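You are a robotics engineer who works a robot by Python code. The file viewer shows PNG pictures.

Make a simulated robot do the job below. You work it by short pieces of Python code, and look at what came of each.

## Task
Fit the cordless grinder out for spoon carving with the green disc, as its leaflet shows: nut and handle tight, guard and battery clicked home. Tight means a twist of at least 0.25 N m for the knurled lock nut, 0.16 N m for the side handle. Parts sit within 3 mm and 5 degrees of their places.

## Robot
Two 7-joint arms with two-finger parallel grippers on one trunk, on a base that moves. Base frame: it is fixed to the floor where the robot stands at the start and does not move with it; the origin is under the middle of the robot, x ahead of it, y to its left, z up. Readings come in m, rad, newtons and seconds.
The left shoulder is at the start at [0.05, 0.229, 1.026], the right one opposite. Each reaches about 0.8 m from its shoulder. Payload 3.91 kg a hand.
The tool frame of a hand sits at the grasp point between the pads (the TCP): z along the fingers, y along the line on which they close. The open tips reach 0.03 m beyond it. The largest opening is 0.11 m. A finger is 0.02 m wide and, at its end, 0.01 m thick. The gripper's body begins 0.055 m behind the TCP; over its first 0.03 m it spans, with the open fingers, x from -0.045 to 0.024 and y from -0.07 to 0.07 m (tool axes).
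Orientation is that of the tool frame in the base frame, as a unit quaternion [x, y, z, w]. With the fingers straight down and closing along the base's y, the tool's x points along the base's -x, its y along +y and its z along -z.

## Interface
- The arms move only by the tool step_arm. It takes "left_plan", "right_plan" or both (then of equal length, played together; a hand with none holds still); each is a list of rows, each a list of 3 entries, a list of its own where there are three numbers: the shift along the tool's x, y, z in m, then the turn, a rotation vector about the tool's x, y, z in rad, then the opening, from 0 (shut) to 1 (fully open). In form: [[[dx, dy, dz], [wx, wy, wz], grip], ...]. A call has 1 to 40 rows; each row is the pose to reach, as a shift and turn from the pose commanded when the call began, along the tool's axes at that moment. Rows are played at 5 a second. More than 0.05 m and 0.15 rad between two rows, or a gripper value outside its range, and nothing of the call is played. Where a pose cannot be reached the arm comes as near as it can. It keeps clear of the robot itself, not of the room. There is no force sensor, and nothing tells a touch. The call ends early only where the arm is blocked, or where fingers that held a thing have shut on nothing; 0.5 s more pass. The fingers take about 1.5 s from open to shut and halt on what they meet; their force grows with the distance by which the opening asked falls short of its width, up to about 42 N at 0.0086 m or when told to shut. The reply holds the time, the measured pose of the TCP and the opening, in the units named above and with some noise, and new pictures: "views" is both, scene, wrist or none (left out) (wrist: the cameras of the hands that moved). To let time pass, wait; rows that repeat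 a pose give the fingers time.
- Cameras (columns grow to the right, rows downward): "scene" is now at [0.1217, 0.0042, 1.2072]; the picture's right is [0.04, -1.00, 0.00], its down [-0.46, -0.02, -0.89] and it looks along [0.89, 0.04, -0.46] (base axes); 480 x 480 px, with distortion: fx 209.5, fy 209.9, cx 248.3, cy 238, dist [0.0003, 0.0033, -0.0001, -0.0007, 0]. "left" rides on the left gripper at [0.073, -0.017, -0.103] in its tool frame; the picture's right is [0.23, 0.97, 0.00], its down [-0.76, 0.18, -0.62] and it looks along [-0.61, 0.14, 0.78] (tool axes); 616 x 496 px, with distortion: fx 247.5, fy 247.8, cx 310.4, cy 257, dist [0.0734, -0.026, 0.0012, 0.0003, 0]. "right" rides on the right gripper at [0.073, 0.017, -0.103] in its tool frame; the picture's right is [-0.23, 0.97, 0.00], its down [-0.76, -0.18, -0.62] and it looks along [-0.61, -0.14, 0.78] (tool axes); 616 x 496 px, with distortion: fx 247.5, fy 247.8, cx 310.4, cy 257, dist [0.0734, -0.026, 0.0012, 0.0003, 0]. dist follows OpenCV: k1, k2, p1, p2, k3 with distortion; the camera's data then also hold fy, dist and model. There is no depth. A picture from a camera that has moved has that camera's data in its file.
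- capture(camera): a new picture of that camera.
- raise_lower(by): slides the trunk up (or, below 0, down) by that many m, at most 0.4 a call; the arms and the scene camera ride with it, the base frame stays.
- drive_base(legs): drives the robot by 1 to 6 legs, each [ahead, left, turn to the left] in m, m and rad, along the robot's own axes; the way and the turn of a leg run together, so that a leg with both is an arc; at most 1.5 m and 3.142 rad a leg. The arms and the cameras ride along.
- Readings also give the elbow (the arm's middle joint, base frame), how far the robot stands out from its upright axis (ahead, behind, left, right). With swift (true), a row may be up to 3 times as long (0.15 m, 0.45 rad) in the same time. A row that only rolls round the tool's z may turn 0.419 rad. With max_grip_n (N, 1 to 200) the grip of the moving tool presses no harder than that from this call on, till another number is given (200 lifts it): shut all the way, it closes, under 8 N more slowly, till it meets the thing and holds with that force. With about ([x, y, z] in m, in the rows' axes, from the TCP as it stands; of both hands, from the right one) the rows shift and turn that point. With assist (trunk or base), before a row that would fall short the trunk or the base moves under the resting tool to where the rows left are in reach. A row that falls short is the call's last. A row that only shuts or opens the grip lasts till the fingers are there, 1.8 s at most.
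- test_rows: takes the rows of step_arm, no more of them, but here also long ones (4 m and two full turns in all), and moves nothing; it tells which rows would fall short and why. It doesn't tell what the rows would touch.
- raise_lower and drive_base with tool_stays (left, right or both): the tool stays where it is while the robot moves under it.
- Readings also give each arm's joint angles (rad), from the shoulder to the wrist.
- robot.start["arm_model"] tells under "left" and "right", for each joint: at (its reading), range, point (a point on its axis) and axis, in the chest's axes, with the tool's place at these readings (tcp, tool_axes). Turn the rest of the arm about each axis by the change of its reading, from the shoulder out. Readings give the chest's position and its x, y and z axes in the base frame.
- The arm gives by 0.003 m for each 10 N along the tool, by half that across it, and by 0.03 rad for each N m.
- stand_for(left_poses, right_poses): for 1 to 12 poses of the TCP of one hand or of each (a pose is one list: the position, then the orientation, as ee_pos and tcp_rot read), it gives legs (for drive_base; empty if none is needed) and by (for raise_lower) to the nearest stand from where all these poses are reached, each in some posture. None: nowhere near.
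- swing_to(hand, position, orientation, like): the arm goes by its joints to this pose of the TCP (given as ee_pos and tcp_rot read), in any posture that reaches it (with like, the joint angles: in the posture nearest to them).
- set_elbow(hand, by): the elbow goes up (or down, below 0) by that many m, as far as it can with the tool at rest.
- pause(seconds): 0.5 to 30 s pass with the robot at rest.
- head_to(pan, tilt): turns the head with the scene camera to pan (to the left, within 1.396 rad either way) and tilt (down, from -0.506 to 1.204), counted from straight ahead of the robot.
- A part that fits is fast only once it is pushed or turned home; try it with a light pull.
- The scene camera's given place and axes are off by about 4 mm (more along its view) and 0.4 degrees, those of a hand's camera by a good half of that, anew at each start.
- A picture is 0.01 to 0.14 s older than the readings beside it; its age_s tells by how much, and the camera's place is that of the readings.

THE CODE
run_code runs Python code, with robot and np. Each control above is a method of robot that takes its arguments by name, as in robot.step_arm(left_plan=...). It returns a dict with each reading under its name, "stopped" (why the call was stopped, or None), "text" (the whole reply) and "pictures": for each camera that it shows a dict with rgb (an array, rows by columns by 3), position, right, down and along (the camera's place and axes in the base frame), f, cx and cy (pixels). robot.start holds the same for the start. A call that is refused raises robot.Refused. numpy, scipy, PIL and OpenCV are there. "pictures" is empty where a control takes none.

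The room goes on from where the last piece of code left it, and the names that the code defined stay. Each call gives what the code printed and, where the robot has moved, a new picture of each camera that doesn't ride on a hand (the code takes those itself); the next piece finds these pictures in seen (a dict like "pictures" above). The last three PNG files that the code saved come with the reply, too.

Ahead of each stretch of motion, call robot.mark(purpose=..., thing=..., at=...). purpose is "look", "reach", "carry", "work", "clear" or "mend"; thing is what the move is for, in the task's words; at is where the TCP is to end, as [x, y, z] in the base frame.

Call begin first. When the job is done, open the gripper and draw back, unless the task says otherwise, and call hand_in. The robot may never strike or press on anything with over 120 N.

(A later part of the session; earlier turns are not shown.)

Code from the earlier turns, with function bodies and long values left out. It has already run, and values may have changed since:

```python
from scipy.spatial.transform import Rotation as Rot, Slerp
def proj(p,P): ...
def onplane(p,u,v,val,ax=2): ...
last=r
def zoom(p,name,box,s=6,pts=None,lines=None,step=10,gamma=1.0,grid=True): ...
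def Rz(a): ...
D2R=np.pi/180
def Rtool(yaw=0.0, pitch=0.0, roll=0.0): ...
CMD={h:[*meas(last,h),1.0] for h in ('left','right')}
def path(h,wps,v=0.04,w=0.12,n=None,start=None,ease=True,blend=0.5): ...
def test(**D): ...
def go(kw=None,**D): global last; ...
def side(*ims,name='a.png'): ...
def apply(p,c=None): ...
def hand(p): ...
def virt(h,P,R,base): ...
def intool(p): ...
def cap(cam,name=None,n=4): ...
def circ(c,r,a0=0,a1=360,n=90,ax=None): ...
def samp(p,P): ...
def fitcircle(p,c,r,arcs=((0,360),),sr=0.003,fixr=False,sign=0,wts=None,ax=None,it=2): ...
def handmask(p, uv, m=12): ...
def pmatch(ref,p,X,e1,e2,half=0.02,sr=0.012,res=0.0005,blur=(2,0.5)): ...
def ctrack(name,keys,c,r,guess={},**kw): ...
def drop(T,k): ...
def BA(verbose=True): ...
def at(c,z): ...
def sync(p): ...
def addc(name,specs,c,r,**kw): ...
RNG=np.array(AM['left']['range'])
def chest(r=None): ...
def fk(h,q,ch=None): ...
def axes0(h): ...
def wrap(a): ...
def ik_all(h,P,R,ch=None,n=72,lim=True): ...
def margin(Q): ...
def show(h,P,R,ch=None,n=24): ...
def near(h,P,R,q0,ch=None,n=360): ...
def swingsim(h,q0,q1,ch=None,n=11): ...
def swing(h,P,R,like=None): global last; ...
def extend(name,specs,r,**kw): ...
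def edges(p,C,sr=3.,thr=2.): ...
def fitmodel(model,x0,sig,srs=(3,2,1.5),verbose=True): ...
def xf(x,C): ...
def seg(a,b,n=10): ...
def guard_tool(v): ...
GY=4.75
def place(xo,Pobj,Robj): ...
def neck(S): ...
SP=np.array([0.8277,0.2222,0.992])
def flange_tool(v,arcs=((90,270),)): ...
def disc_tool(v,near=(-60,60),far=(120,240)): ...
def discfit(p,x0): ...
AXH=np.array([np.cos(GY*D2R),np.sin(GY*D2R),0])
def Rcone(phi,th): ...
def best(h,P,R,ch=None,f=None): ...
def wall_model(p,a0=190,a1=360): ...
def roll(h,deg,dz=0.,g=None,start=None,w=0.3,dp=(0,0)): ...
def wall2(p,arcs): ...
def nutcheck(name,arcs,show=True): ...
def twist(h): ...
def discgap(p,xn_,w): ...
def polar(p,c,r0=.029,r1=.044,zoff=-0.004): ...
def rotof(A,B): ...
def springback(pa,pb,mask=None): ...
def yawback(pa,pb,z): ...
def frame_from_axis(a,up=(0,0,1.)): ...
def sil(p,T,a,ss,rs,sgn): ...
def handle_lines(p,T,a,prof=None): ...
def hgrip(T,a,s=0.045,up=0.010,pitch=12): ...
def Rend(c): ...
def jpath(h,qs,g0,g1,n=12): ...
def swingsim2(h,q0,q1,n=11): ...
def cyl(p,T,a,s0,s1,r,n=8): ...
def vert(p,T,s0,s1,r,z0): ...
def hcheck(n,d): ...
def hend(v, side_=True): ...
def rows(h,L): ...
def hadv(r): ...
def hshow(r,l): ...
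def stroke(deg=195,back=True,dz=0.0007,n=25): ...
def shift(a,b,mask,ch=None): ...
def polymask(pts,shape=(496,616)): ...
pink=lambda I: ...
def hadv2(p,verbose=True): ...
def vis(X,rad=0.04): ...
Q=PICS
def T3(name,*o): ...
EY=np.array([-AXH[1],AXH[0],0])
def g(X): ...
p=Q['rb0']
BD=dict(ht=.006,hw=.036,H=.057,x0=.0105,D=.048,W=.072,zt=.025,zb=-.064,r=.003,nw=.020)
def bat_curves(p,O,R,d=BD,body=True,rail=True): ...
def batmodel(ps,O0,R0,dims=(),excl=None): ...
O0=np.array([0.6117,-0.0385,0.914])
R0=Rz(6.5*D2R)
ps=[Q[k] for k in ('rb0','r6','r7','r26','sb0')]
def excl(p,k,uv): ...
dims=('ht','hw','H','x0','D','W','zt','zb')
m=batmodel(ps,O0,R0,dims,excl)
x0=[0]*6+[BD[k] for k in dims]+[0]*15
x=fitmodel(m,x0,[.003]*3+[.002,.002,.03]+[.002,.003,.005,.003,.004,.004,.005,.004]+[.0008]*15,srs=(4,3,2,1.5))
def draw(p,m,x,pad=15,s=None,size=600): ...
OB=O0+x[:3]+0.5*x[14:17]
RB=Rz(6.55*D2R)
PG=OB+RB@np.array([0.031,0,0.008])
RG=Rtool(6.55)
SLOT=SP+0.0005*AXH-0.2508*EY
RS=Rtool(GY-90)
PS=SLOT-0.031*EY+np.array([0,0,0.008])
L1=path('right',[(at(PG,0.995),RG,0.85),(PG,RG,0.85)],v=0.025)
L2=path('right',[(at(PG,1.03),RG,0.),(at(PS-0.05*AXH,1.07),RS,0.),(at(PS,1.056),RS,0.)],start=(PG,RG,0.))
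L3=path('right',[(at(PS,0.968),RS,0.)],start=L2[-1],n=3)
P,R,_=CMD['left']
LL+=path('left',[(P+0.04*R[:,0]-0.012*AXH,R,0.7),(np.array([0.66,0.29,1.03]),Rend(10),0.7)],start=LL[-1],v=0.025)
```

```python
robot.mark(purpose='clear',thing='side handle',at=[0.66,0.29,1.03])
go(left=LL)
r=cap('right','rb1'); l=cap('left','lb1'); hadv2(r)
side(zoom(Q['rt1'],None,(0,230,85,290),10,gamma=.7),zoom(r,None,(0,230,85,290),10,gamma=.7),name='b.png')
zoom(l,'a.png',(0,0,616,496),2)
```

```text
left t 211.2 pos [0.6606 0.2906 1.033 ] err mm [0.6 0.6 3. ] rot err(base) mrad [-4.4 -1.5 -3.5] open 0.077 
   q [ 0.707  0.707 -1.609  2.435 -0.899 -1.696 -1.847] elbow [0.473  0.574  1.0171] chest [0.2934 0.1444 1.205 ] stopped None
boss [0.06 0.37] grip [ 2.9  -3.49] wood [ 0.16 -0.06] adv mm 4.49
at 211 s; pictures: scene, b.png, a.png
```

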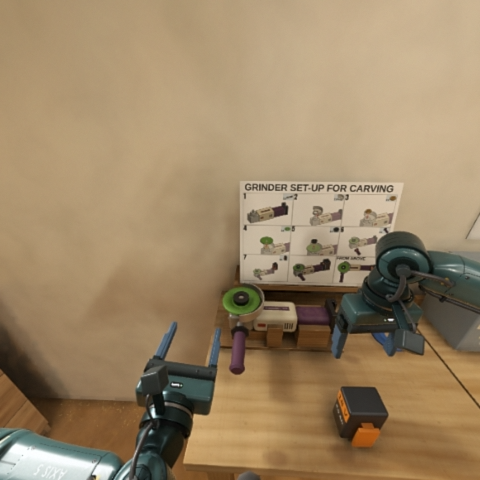

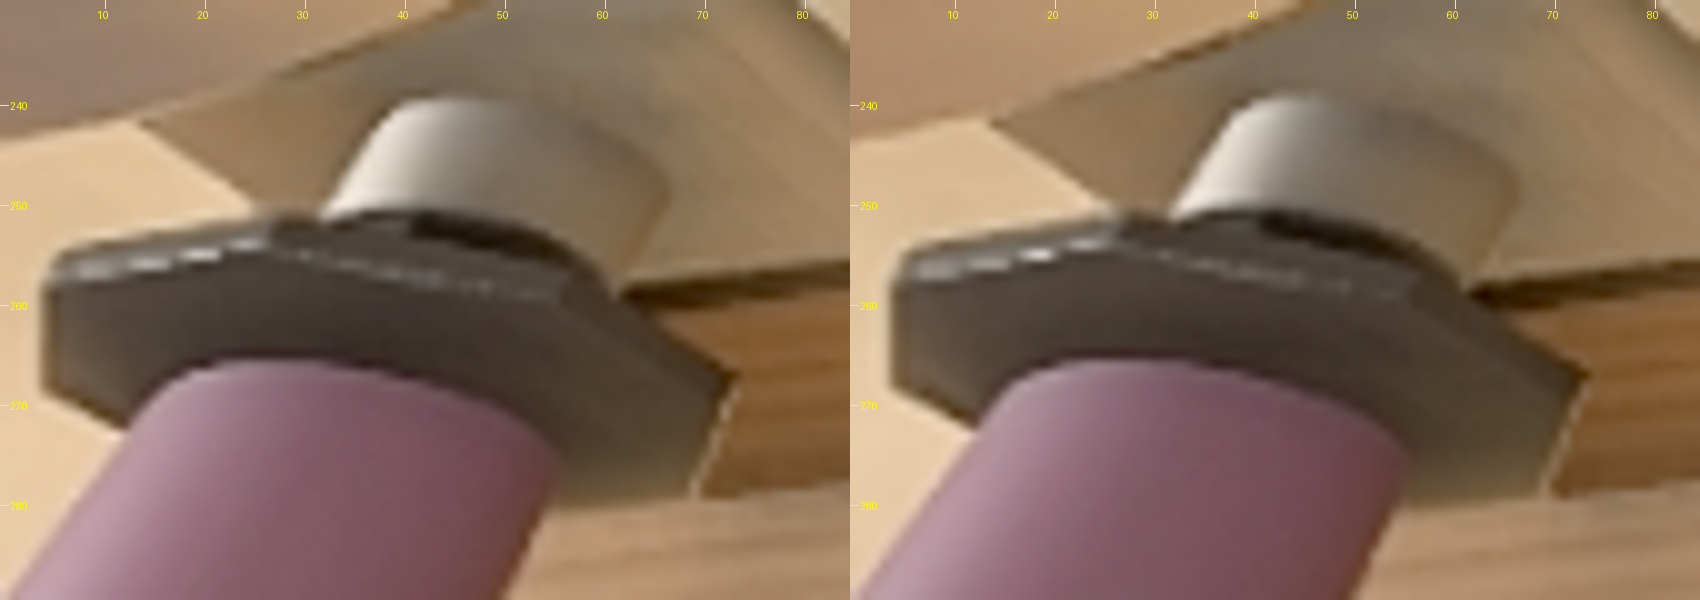

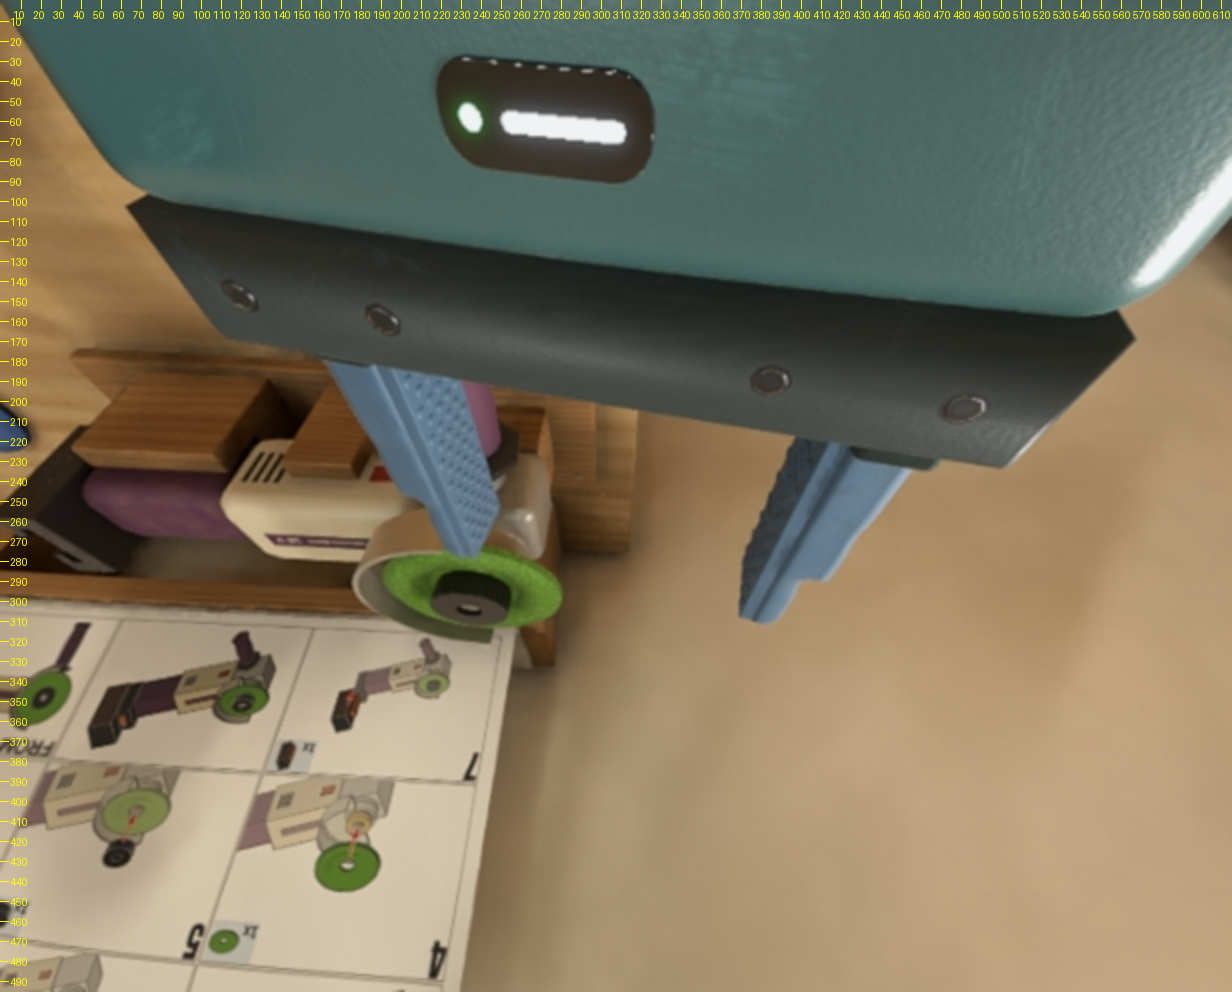

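```python
q=np.array(last['right_joint angles']); print(RNG)
for P,R,g_ in (L1+L2+L3):
    q=near('right',P,R,q); f=fk('right',q,None); print(P,np.round(q,2),'elbow',np.round(f[2][3],2))
show('right',at(PS,1.04),RS)
```

```text
[[-1.1519  2.9671]
 [-0.4014  2.5656]
 [-2.5656  2.5656]
 [ 0.0349  2.5133]
 [-2.8623  2.8623]
 [-2.0071  2.0071]
 [-3.002   3.002 ]]
[ 0.6888 -0.035   1.0303] [ 1.35  0.96 -1.27  2.13 -1.61  1.74 -2.08] elbow [ 0.57 -0.31  1.17]
[ 0.6756 -0.035   1.0203] [ 1.34  0.98 -1.29  2.18 -1.62  1.72 -2.03] elbow [ 0.57 -0.31  1.17]
[ 0.658  -0.0351  1.007 ] [ 1.31  1.   -1.31  2.25 -1.65  1.69 -1.98] elbow [ 0.56 -0.32  1.16]
[ 0.6441 -0.0351  0.9918] [ 1.28  1.02 -1.34  2.29 -1.69  1.66 -1.93] elbow [ 0.55 -0.32  1.16]
[ 0.6422 -0.0351  0.9707] [ 1.24  1.03 -1.38  2.29 -1.76  1.61 -1.93] elbow [ 0.55 -0.32  1.15]
[ 0.6422 -0.0351  0.9486] [ 1.2   1.02 -1.42  2.28 -1.82  1.57 -1.94] elbow [ 0.55 -0.32  1.14]
[ 0.6422 -0.0351  0.932 ] [ 1.18  1.02 -1.46  2.26 -1.86  1.53 -1.94] elbow [ 0.55 -0.32  1.14]
[ 0.6422 -0.0351  0.9243] [ 1.16  1.02 -1.46  2.25 -1.89  1.52 -1.95] elbow [ 0.55 -0.32  1.14]
[ 0.6422 -0.0351  0.9376] [ 1.2   1.02 -1.46  2.27 -1.85  1.54 -1.94] elbow [ 0.55 -0.32  1.14]
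[ 0.6422 -0.0351  0.9661] [ 1.26  1.03 -1.41  2.29 -1.76  1.59 -1.93] elbow [ 0.55 -0.32  1.15]
[ 0.6422 -0.0351  1.0041] [ 1.35  1.03 -1.37  2.3  -1.65  1.66 -1.92] elbow [ 0.55 -0.32  1.17]
[ 0.6461 -0.0358  1.0298] [ 1.41  1.02 -1.33  2.29 -1.57  1.7  -1.88] elbow [ 0.56 -0.32  1.18]
[ 0.6571 -0.0377  1.0338] [ 1.43  1.02 -1.34  2.25 -1.56  1.7  -1.81] elbow [ 0.56 -0.32  1.18]
[ 0.6685 -0.0397  1.0366] [ 1.44  1.01 -1.34  2.21 -1.56  1.71 -1.72] elbow [ 0.56 -0.32  1.19]
[ 0.6798 -0.0416  1.0394] [ 1.46  1.   -1.35  2.16 -1.55  1.71 -1.64] elbow [ 0.56 -0.32  1.19]
[ 0.6912 -0.0436  1.0423] [ 1.47  0.99 -1.36  2.12 -1.55  1.71 -1.56] elbow [ 0.57 -0.31  1.19]
[ 0.7025 -0.0456  1.0451] [ 1.49  0.98 -1.37  2.07 -1.55  1.71 -1.48] elbow [ 0.57 -0.31  1.19]
[ 0.7139 -0.0475  1.048 ] [ 1.5   0.97 -1.38  2.03 -1.55  1.71 -1.4 ] elbow [ 0.57 -0.31  1.2 ]
[ 0.7252 -0.0495  1.0508] [ 1.52  0.95 -1.38  1.98 -1.54  1.71 -1.32] elbow [ 0.57 -0.31  1.2 ]
[ 0.7366 -0.0515  1.0537] [ 1.53  0.94 -1.39  1.94 -1.54  1.71 -1.23] elbow [ 0.58 -0.3   1.2 ]
[ 0.748  -0.0534  1.0565] [ 1.54  0.93 -1.4   1.89 -1.54  1.72 -1.15] elbow [ 0.58 -0.3   1.2 ]
[ 0.7593 -0.0554  1.0594] [ 1.56  0.91 -1.41  1.84 -1.54  1.72 -1.07] elbow [ 0.58 -0.3   1.21]
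[ 0.7707 -0.0574  1.0622] [ 1.57  0.89 -1.42  1.79 -1.54  1.72 -0.99] elbow [ 0.59 -0.29  1.21]
[ 0.782  -0.0593  1.0651] [ 1.58  0.87 -1.43  1.74 -1.54  1.72 -0.91] elbow [ 0.59 -0.29  1.21]
[ 0.7934 -0.0613  1.0679] [ 1.59  0.85 -1.43  1.68 -1.54  1.72 -0.83] elbow [ 0.6  -0.28  1.21]
[ 0.8125 -0.0617  1.0667] [ 1.6   0.81 -1.44  1.59 -1.55  1.72 -0.8 ] elbow [ 0.6  -0.27  1.21]
[ 0.8388 -0.0597  1.0596] [ 1.59  0.75 -1.45  1.46 -1.57  1.7  -0.86] elbow [ 0.62 -0.26  1.21]
[ 0.8515 -0.0586  1.056 ] [ 1.58  0.72 -1.46  1.4  -1.58  1.69 -0.9 ] elbow [ 0.62 -0.25  1.21]
[ 0.8515 -0.0586  1.0267] [ 1.53  0.72 -1.48  1.41 -1.61  1.64 -0.89] elbow [ 0.62 -0.25  1.2 ]
[ 0.8515 -0.0586  0.9973] [ 1.49  0.72 -1.5   1.41 -1.63  1.58 -0.9 ] elbow [ 0.62 -0.25  1.19]
[ 0.8515 -0.0586  0.968 ] [ 1.44  0.72 -1.52  1.39 -1.66  1.52 -0.9 ] elbow [ 0.62 -0.25  1.17]
[ 2.16  0.49 -2.52  1.4   2.26 -1.12  2.06] m 0.05 elbow [ 0.61 -0.2   1.35] err 0.0001
[ 2.03  0.61 -2.25  1.4   2.03 -1.27  2.16] m 0.32 elbow [ 0.61 -0.22  1.31] err 0.0001
[ 1.85  0.69 -1.94  1.4   1.82 -1.43  2.22] m 0.58 elbow [ 0.62 -0.24  1.27] err 0.0001
[ 1.64  0.72 -1.59  1.4   1.62 -1.6   2.25] m 0.41 elbow [ 0.62 -0.25  1.22] err 0.0001
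[ 1.42  0.7  -1.25  1.4   1.42 -1.77  2.24] m 0.24 elbow [ 0.62 -0.24  1.17] err 0.0001
[ 1.23  0.62 -0.93  1.4   1.21 -1.94  2.19] m 0.07 elbow [ 0.62 -0.23  1.13] err 0.0000
[ 2.16  0.49 -2.52  1.4  -0.88  1.12 -1.08] m 0.05 elbow [ 0.61 -0.2   1.35] err 0.0001
[ 2.03  0.61 -2.25  1.4  -1.11  1.27 -0.98] m 0.32 elbow [ 0.61 -0.22  1.31] err 0.0001
[ 1.85  0.69 -1.94  1.4  -1.33  1.43 -0.92] m 0.58 elbow [ 0.62 -0.24  1.27] err 0.0001
[ 1.64  0.72 -1.59  1.4  -1.53  1.6  -0.89] m 0.41 elbow [ 0.62 -0.25  1.22] err 0.0001
[ 1.42  0.7  -1.25  1.4  -1.73  1.77 -0.9 ] m 0.24 elbow [ 0.62 -0.24  1.17] err 0.0000
[ 1.23  0.62 -0.93  1.4  -1.94  1.94 -0.95] m 0.07 elbow [ 0.62 -0.23  1.13] err 0.0000
[-1.11  2.53  0.89  1.4   2.03 -1.27  2.16] m 0.03 elbow [ 0.61 -0.22  1.31] err 0.0001
[-1.11  2.53  0.89  1.4  -1.11  1.27 -0.98] m 0.03 elbow [ 0.61 -0.22  1.31] err 0.0001
at 211 s; pictures: none, as the robot has not moved
```

```python
robot.mark(purpose='reach',thing='battery',at=[float(v) for v in PG])
go(dict(max_grip_n=200),right=L1+[(PG,RG,0.)])
r=cap('right','rb2')
m=batmodel([r],OB,RB)
zoom(r,'a.png',(0,100,616,496),2.5,lines=[C for _,C in m(np.zeros(6))],gamma=.7)
```

```text
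right t 214.3 pos [ 0.6429 -0.0348  0.9228] err mm [ 0.7  0.3 -1.5] rot err(base) mrad [0.  0.  1.8] open 0.0701 
   q [ 1.14   1.016 -1.436  2.246 -1.89   1.527 -1.96 ] elbow [ 0.5461 -0.318   1.1315] chest [0.2934 0.1443 1.2049] stopped None
at 214 s; pictures: scene, a.png
```

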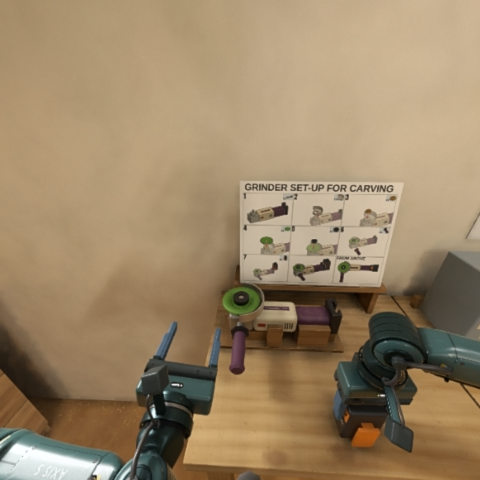

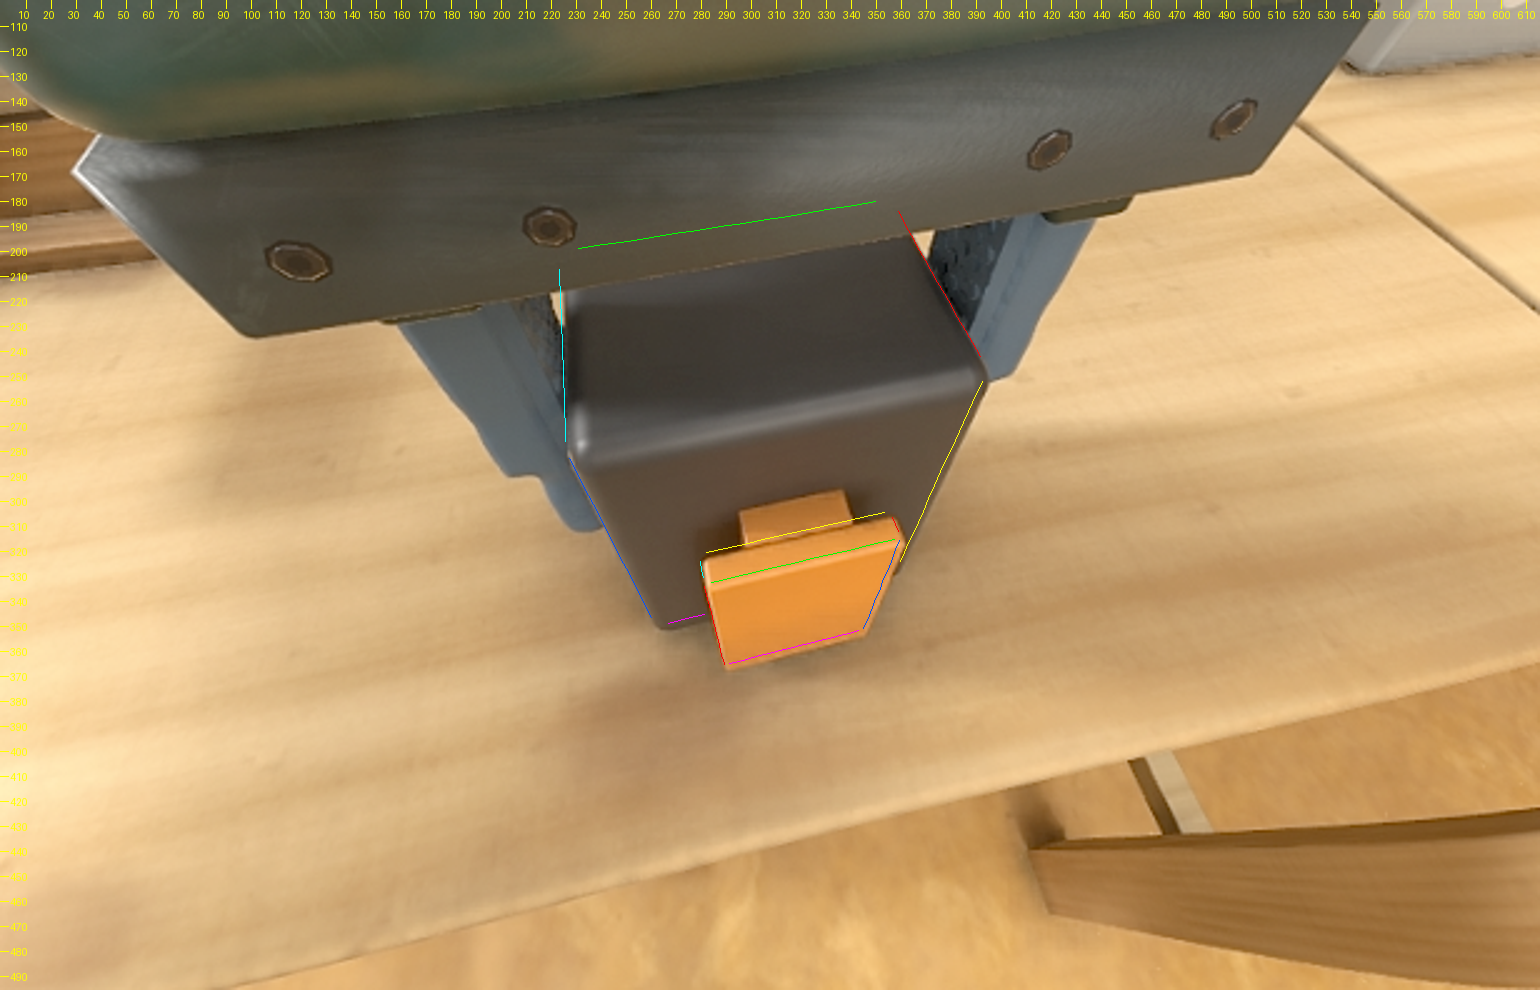

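```python
BD.update(W=.0702,hw=.036,ht=.0053,H=.060,x0=.0108,D=.048,zt=.028,zb=-.066)
m=batmodel([r],OB,RB,(),lambda p,k,uv:uv[:,1]<225)
x=fitmodel(m,np.zeros(6),[.003]*3+[.01]*3,srs=(4,3,2,1.5))
Ph,Rh=hand(r); Ot=Rh.T@(OB+x[:3]-Ph); Rt=Rh.T@Rot.from_rotvec(x[3:6]).as_matrix()@RB
print('in tool',Ot,Rot.from_matrix(Rt@np.diag([-1.,1,-1])).as_rotvec())
PA=at(SLOT-RS@Ot,1.052); print(PA)
L2=path('right',[(at(PG,0.97),RG,0.),(at(PA-0.07*AXH,1.06),Rtool(GY-82),0.),(PA,RS,0.)],v=0.03,blend=1.0)
t=test(right=L2)
if 'every row' in t['text']:
    robot.mark(purpose='carry',thing='battery',at=[float(v) for v in at(PA,0.977)])
    go(right=L2)
    r=cap('right','rb3'); l=cap('left','lb3'); s=cap('scene','sb3')
    zoom(r,'a.png',(150,180,470,440),4,gamma=.6)
    side(zoom(l,None,(0,220,120,370),5,gamma=.6),zoom(s,None,(290,230,390,350),6,gamma=.6),name='b.png')
```

```text
fit [-0.0005 -0.0005 -0.0024  0.0004  0.0033 -0.001 ] 
  res [(4, 0.21, 0.21), (9, 0.1, 0.61), (3, 0.4, 0.4), (14, 0.27, 0.27), (14, -0.58, 0.58), (3, -0.97, 0.97), (3, 0.05, 0.05), (14, -0.01, 0.04), (14, 0.16, 0.16), (14, -0.26, 0.26), (14, -0.22, 0.22), (14, 0.27, 0.27)]
in tool [ 0.0319 -0.0001  0.0089] [0.0019 0.0018 0.0043]
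[ 0.8517 -0.0594  1.052 ]
TEST 19 every row is in reach
right t 219.3 pos [ 0.8502 -0.0571  1.0521] err mm [-1.5  2.3  0.1] rot err(base) mrad [5.4 5.9 3.4] open 0.0701 
   q [ 1.459  0.702 -1.269  1.4   -1.689  1.78  -0.906] elbow [ 0.6237 -0.2475  1.1825] chest [0.2926 0.1446 1.2043] stopped None
at 219 s; pictures: scene, a.png, b.png
```

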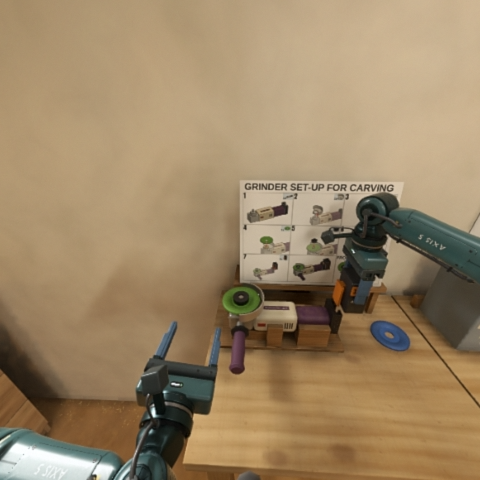

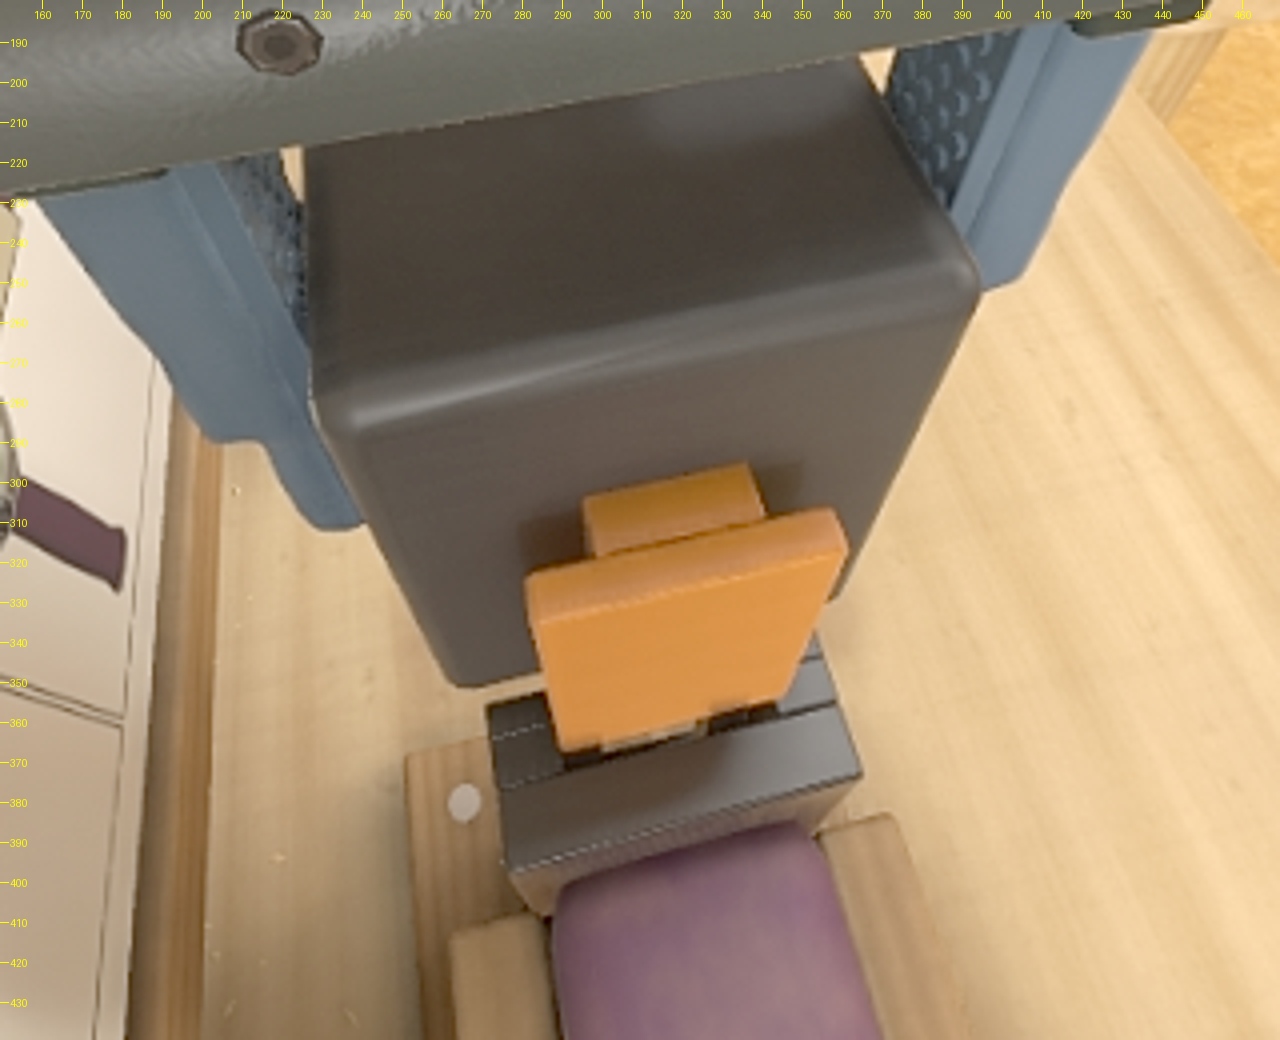

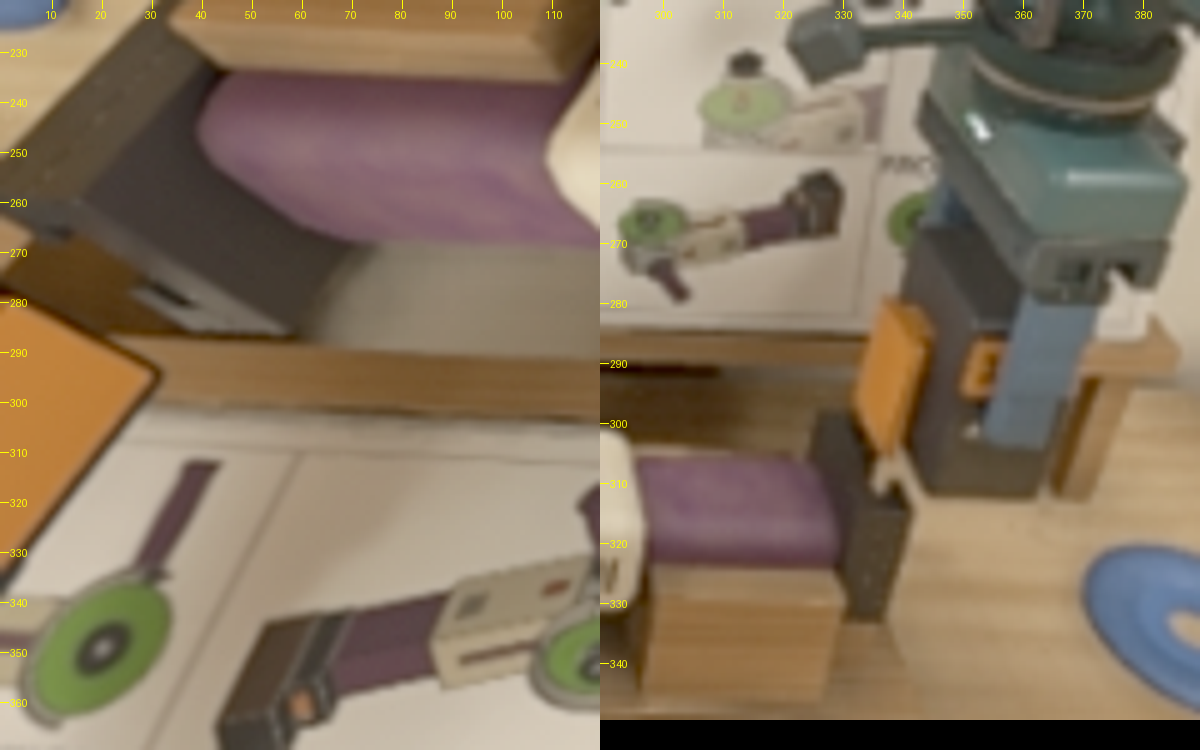

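```python
RSL=Rz((GY-90)*D2R)   # slot frame like the battery's: x to the battery, y along AXH
SD=dict(xf=-.0159,xi=-.0039,xl=.0039,xr=.0093,w=.030,cw=.019)
def slot_curves(x,d=SD):
    R=Rot.from_rotvec(x[3:6]).as_matrix()@RSL; O=SLOT+x[:3]; w=d['w']; cw=d['cw']
    C=[seg([d['xf'],-w+.002,0],[d['xf'],w-.002,0],24),
       seg([d['xf']+.002,w,0],[d['xr']-.002,w,0],12),seg([d['xf']+.002,-w,0],[d['xr']-.003,-w,0],12),
       seg([d['xr'],w-.002,0],[d['xr'],w-.008,0],5),
       seg([d['xi'],-cw+.0015,0],[d['xi'],cw-.0015,0],20)]
    return [c@R.T+O for c in C]
def rel(r,show=True):
    Ph,Rh=hand(r); O=Ph+Rh@Ot; R=Rh@Rt
    m=batmodel([r],O,R,(),lambda p,k,uv:uv[:,1]<225)
    xb=fitmodel(m,np.zeros(6),[.002]*3+[.005]*3,srs=(3,2,1.5),verbose=show)
    ms=lambda x:[(r,c) for c in slot_curves(x)]
    xs=fitmodel(ms,np.zeros(6),[.003,.003,.001,.002,.002,.02],srs=(4,3,2,1.5),verbose=show)
    O=O+xb[:3]; R=Rot.from_rotvec(xb[3:6]).as_matrix()@R; S=SLOT+xs[:3]; Rs=Rot.from_rotvec(xs[3:6]).as_matrix()@RSL
    e=Rs.T@(O+R@np.array([0,0,-BD['H']])-S); w=Rot.from_matrix(Rs.T@R).as_rotvec()
    print('rail foot in slot frame mm',e*1000,'rot mrad',w*1000)
    if show: side(zoom(r,None,(260,300,375,405),8,gamma=.55),zoom(r,None,(260,300,375,405),8,gamma=.55,lines=[C for _,C in m(xb)+ms(xs)]))
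    return e,w
e,w_=rel(r)
```

```text
fit [ 0.     -0.0003  0.0003  0.0055 -0.0002 -0.0018] 
  res [(4, 0.42, 0.42), (10, 0.12, 0.27), (3, 0.53, 0.53), (14, 0.24, 0.39), (14, -0.14, 0.19), (3, -0.98, 0.98), (3, 0.1, 0.1), (14, 0.03, 0.06), (14, -0.09, 0.23), (14, -0.18, 0.45), (14, -0.15, 0.2), (14, 0.11, 0.11)]
fit [-0.0021 -0.0015 -0.0003  0.      0.0003  0.0222] 
  res [(24, 0.04, 0.39), (12, 0.01, 0.2), (12, -0.07, 0.18), (5, -0.45, 0.45), (18, -0.51, 0.81)]
rail foot in slot frame mm [-2.5613  0.1497 15.4361] rot mrad [ -5.7709  12.5171 -23.5975]
at 219 s; pictures: a.png
```

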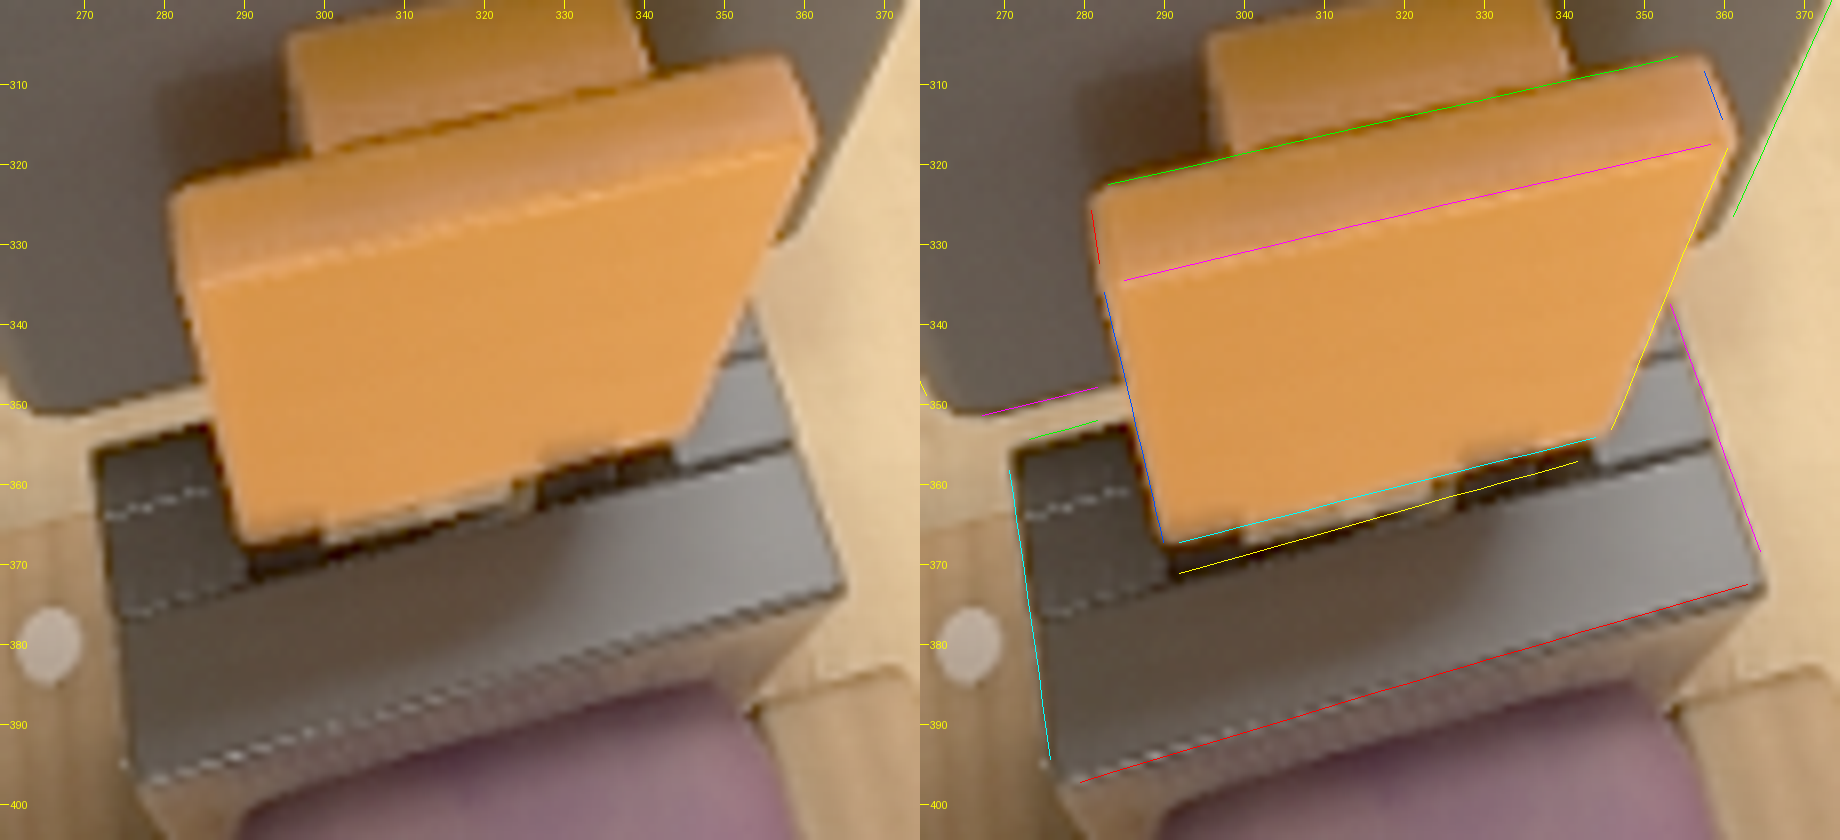

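```python
def sl(X): return np.round(RSL.T@(X-SLOT)*1000,2)
for nm,uvs in (('front',((277.5,397.3),(365.3,373))),('seam1',((274,376.5),(358.8,354.8))),('seam2',((272.5,364.3),(355,343.5))),('rear',((270.7,355.8),(286,352))),('chan',((290.3,372.3),(344.3,358.3)))):
    a,b=[sl(onplane(r,u,v,0.9686)) for u,v in uvs]; print(nm,a,b,'mid',(a+b)/2,'yaw mrad',round(-1000*(a[0]-b[0])/(a[1]-b[1]),1))
Ph,Rh=hand(r); O=Ph+Rh@Ot
for nm,z,uvs in (('foot',O[2]-.06,((289.3,367.8),(345.3,354.2))),('top outer',O[2],((283.5,335.3),(361.5,317.5))),('top inner',O[2],((280.5,323),(357.8,306)))):
    a,b=[sl(onplane(r,u,v,z)) for u,v in uvs]; print(nm,a,b,'mid',(a+b)/2,'yaw mrad',round(-1000*(a[0]-b[0])/(a[1]-b[1]),1))
print('hand vs cmd',(Ph-CMD['right'][0])*1000,Rot.from_matrix(Rh@RS.T).as_rotvec()*1000)
l=Q['lb3']; s=Q['sb3']
R=Rh@Rt
side(zoom(l,None,(0,240,80,320),10,gamma=.6,lines=[C for k,ok,C in bat_curves(l,O,R,body=False)]+slot_curves(np.zeros(6))),zoom(s,None,(315,270,370,335),12,gamma=.6,lines=[C for k,ok,C in bat_curves(s,O,R) if ok.sum()>2]+slot_curves(np.zeros(6))))
```

```text
front [-15.01  26.63   0.  ] [-14.6  -31.97   0.  ] mid [-14.805  -2.67    0.   ] yaw mrad 7.0
seam1 [-3.37 27.2   0.  ] [ -3.37 -31.77   0.  ] mid [-3.37  -2.285  0.   ] yaw mrad -0.0
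seam2 [ 3.93 27.2   0.  ] [  4.1  -31.79   0.  ] mid [ 4.015 -2.295  0.   ] yaw mrad 2.9
rear [ 9.4 27.7  0. ] [ 9.37 17.01  0.  ] mid [ 9.385 22.355  0.   ] yaw mrad -2.8
chan [-3.43 16.34  0.  ] [ -3.32 -21.3    0.  ] mid [-3.375 -2.48   0.   ] yaw mrad 2.9
foot [-3.73 16.32 14.78] [ -4.05 -19.88  14.78] mid [-3.89 -1.78 14.78] yaw mrad -8.8
top outer [-3.24 15.75 74.78] [ -3.34 -20.15  74.78] mid [-3.29 -2.2  74.78] yaw mrad -2.8
top inner [ 2.3  16.18 74.78] [  2.14 -20.45  74.78] mid [ 2.22  -2.135 74.78 ] yaw mrad -4.4
hand vs cmd [-1.6293  0.6176  0.1066] [4.7601 5.3286 4.6672]
at 219 s; pictures: a.png
```

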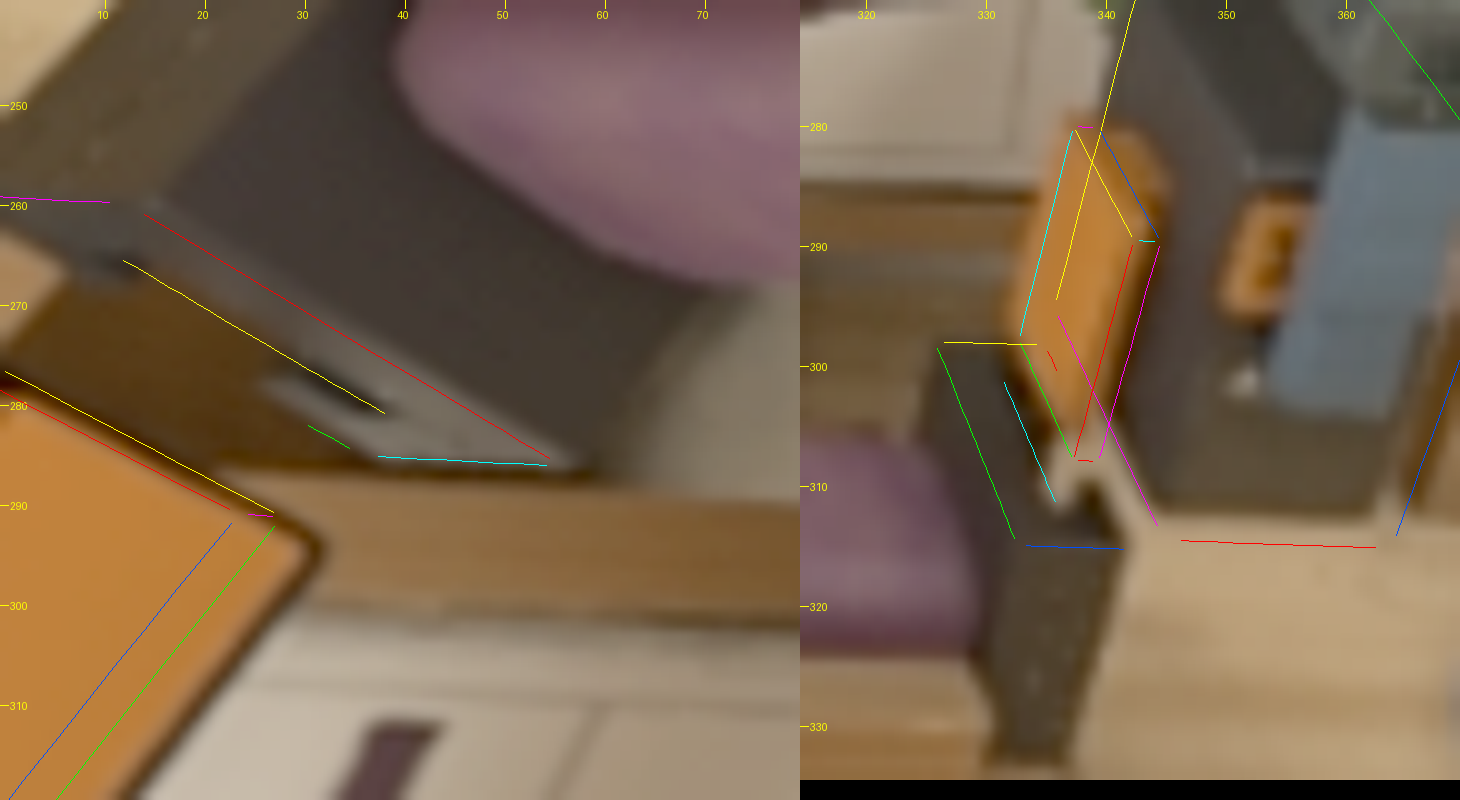

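```python
FT=Ot+np.array([0,0,.06])
def adj(dx=0,dy=0,dz=0,w=(0,0,0),start=None):
    P,R,g=start or CMD['right']; F=P+R@FT; R2=Rot.from_rotvec(RSL@np.array(w)/1000).as_matrix()@R
    return (F+RSL@np.array([dx,dy,dz])/1000-R2@FT,R2,g)
tg=adj(1.8,-0.5,-11.5,(0,-7,4))
go(right=path('right',[tg],n=3))
r=cap('right','rb4'); l=cap('left','lb4')
side(zoom(r,None,(260,300,375,405),8,gamma=.55),zoom(l,None,(0,240,80,320),10,gamma=.6))
```

```text
right t 220.2 pos [ 0.8495 -0.0586  1.0432] err mm [-2.   2.2  2.5] rot err(base) mrad [ 9.9 -2.1  2.2] open 0.0701 
   q [ 1.443  0.71  -1.274  1.414 -1.7    1.761 -0.904] elbow [ 0.6224 -0.248   1.1764] chest [0.2922 0.1449 1.2044] stopped None
at 220 s; pictures: scene, a.png
```

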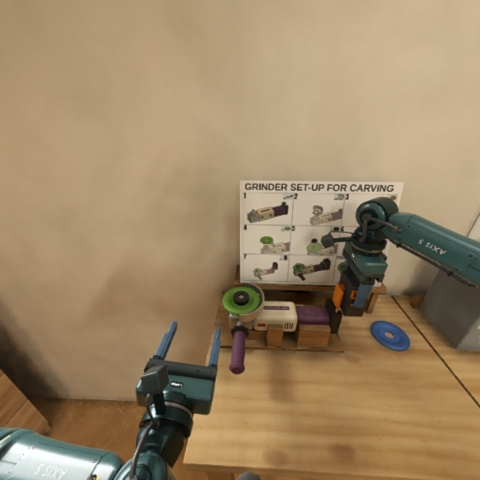

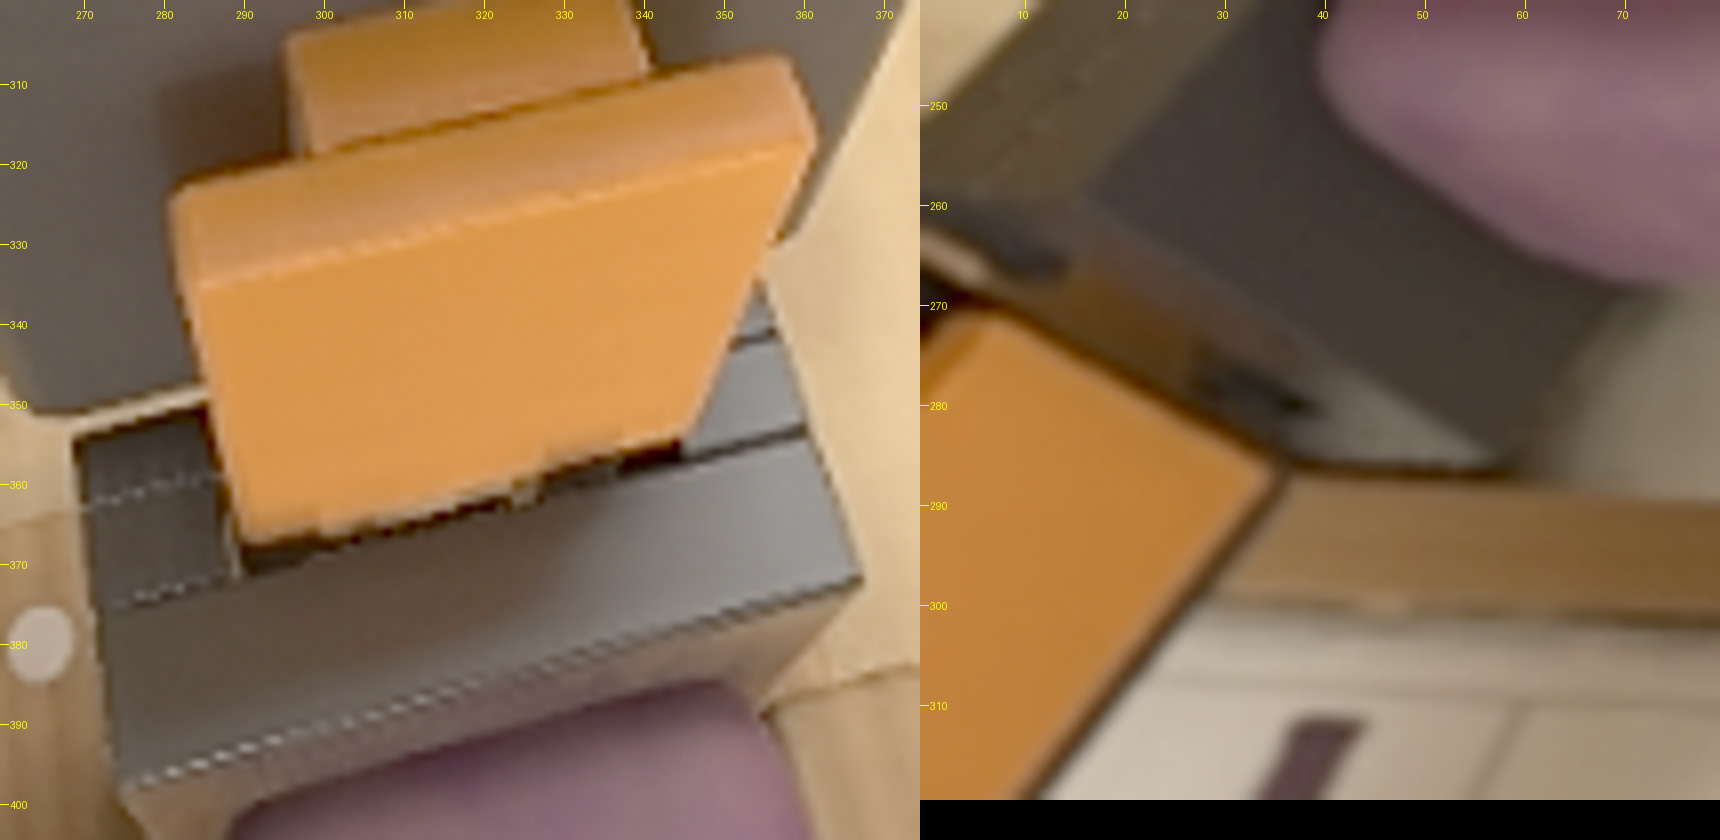

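```python
for nm,uvs in (('seam1',((271.5,375.8),(360.5,353.2))),('seam2',((269.7,362.7),(356.7,341))),('chan',((289.3,371.5),(345.3,357)))):
    a,b=[sl(onplane(r,u,v,0.9686)) for u,v in uvs]; print(nm,a,b,'mid',(a+b)/2)
a,b=[sl(onplane(r,u,v,0.9686+.0055)) for u,v in ((289.3,367.8),(345.3,354.2))]; print('foot',a,b,(a+b)/2)
go(right=path('right',[adj(0.1,0,-11.5)],n=4))
r=cap('right','rb5'); l=cap('left','lb5')
side(zoom(r,None,(260,300,375,405),8,gamma=.55),zoom(l,None,(0,240,80,320),10,gamma=.6))
```

```text
seam1 [-3.52 27.81  0.  ] [ -3.67 -31.08   0.  ] mid [-3.595 -1.635  0.   ]
seam2 [ 4.01 27.97  0.  ] [  4.01 -31.35   0.  ] mid [ 4.01 -1.69  0.  ]
chan [-3.75 16.54  0.  ] [ -3.68 -20.62   0.  ] mid [-3.715 -2.04   0.   ]
foot [-2.86 16.06  5.5 ] [ -3.22 -20.11   5.5 ] [-3.04  -2.025  5.5  ]
right t 221.2 pos [ 0.8487 -0.0601  1.0436] err mm [-2.8  0.8 14.4] rot err(base) mrad [19.8 -0.3 -0.6] open 0.0701 
   q [ 1.438  0.71  -1.271  1.403 -1.698  1.754 -0.913] elbow [ 0.6171 -0.2465  1.1761] chest [0.2916 0.1456 1.204 ] stopped None
at 221 s; pictures: scene, a.png
```

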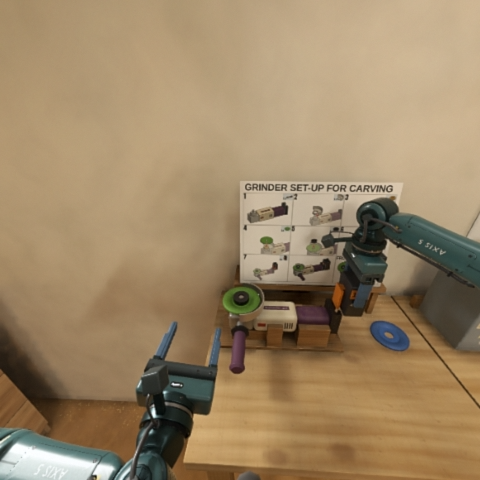

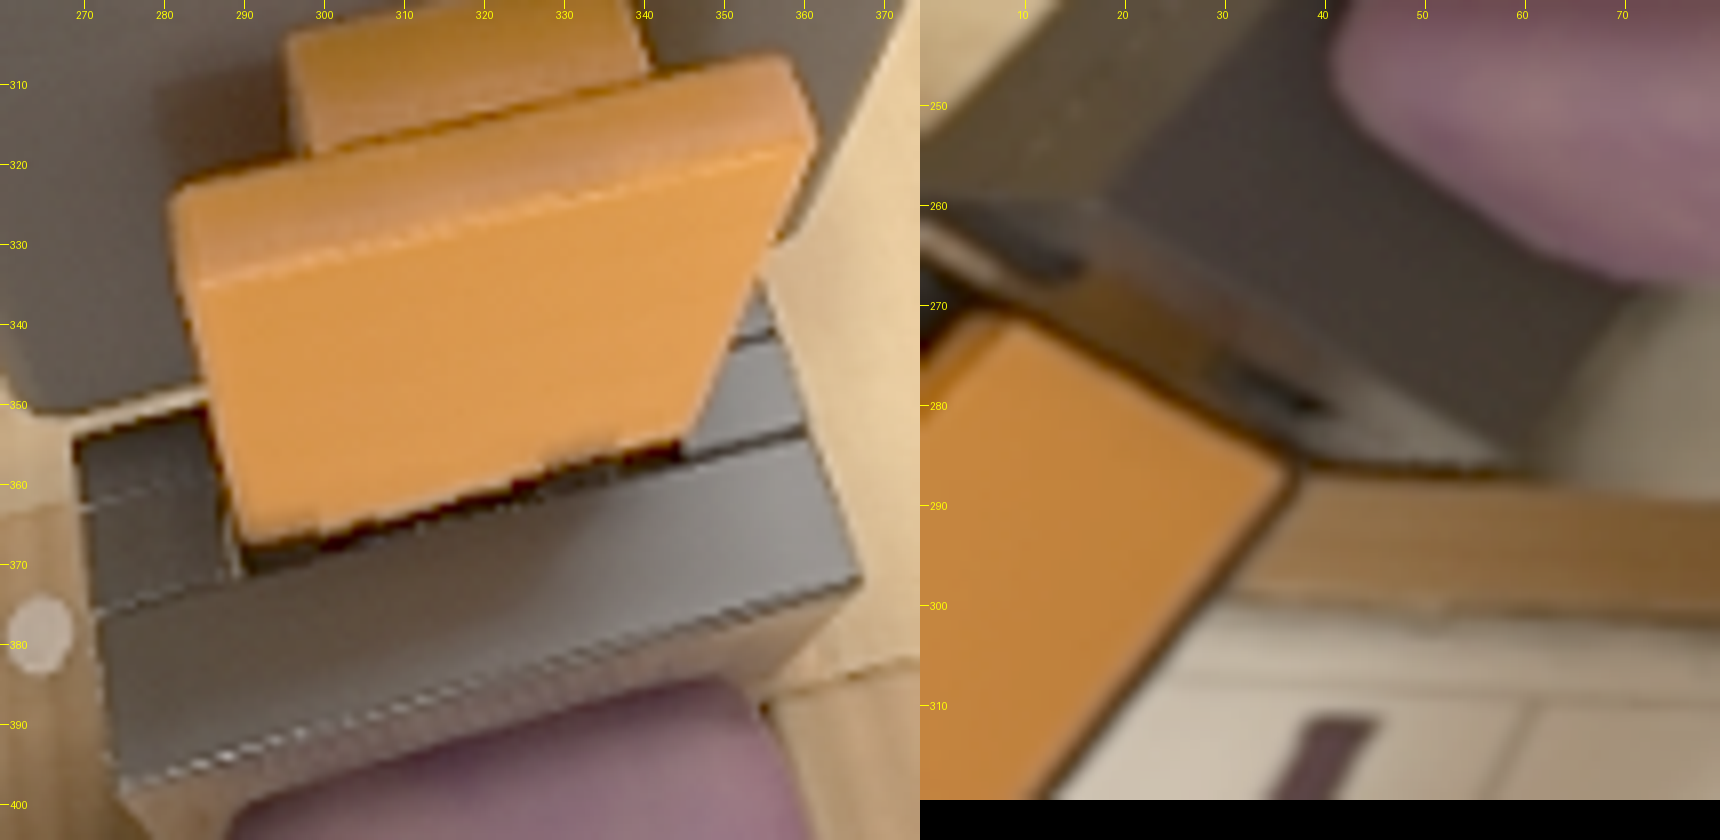

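```python
s=cap('scene','sb5')
def neck(O,R,z=-.06,w=.01): return [np.array([[.0027,sg*w,0],[.0108,sg*w,0],[.0108,sg*w,z],[.0027,sg*w,z],[.0027,sg*w,0]])@R.T+O for sg in (-1,1)]
Ob=O0+np.array([-0.001,-0.0006,0.002])
side(zoom(Q['r6'],None,(165,435,215,470),18,gamma=.6,lines=neck(Ob+[-.0006,-.0002,0],RB)),zoom(Q['sb0'],None,(335,415,385,450),18,gamma=.5,lines=neck(Ob,RB)),name='a.png')
side(zoom(r,None,(250,320,310,385),13,gamma=.5),zoom(s,None,(315,275,370,340),13,gamma=.5),name='b.png')
side(zoom(Q['rb0'],None,(285,435,355,485),12,gamma=.6),zoom(Q['lb1'],None,(30,310,200,390),6,gamma=.7).rotate(180),name='c.png')
```

```text
at 221 s; pictures: a.png, b.png, c.png
```

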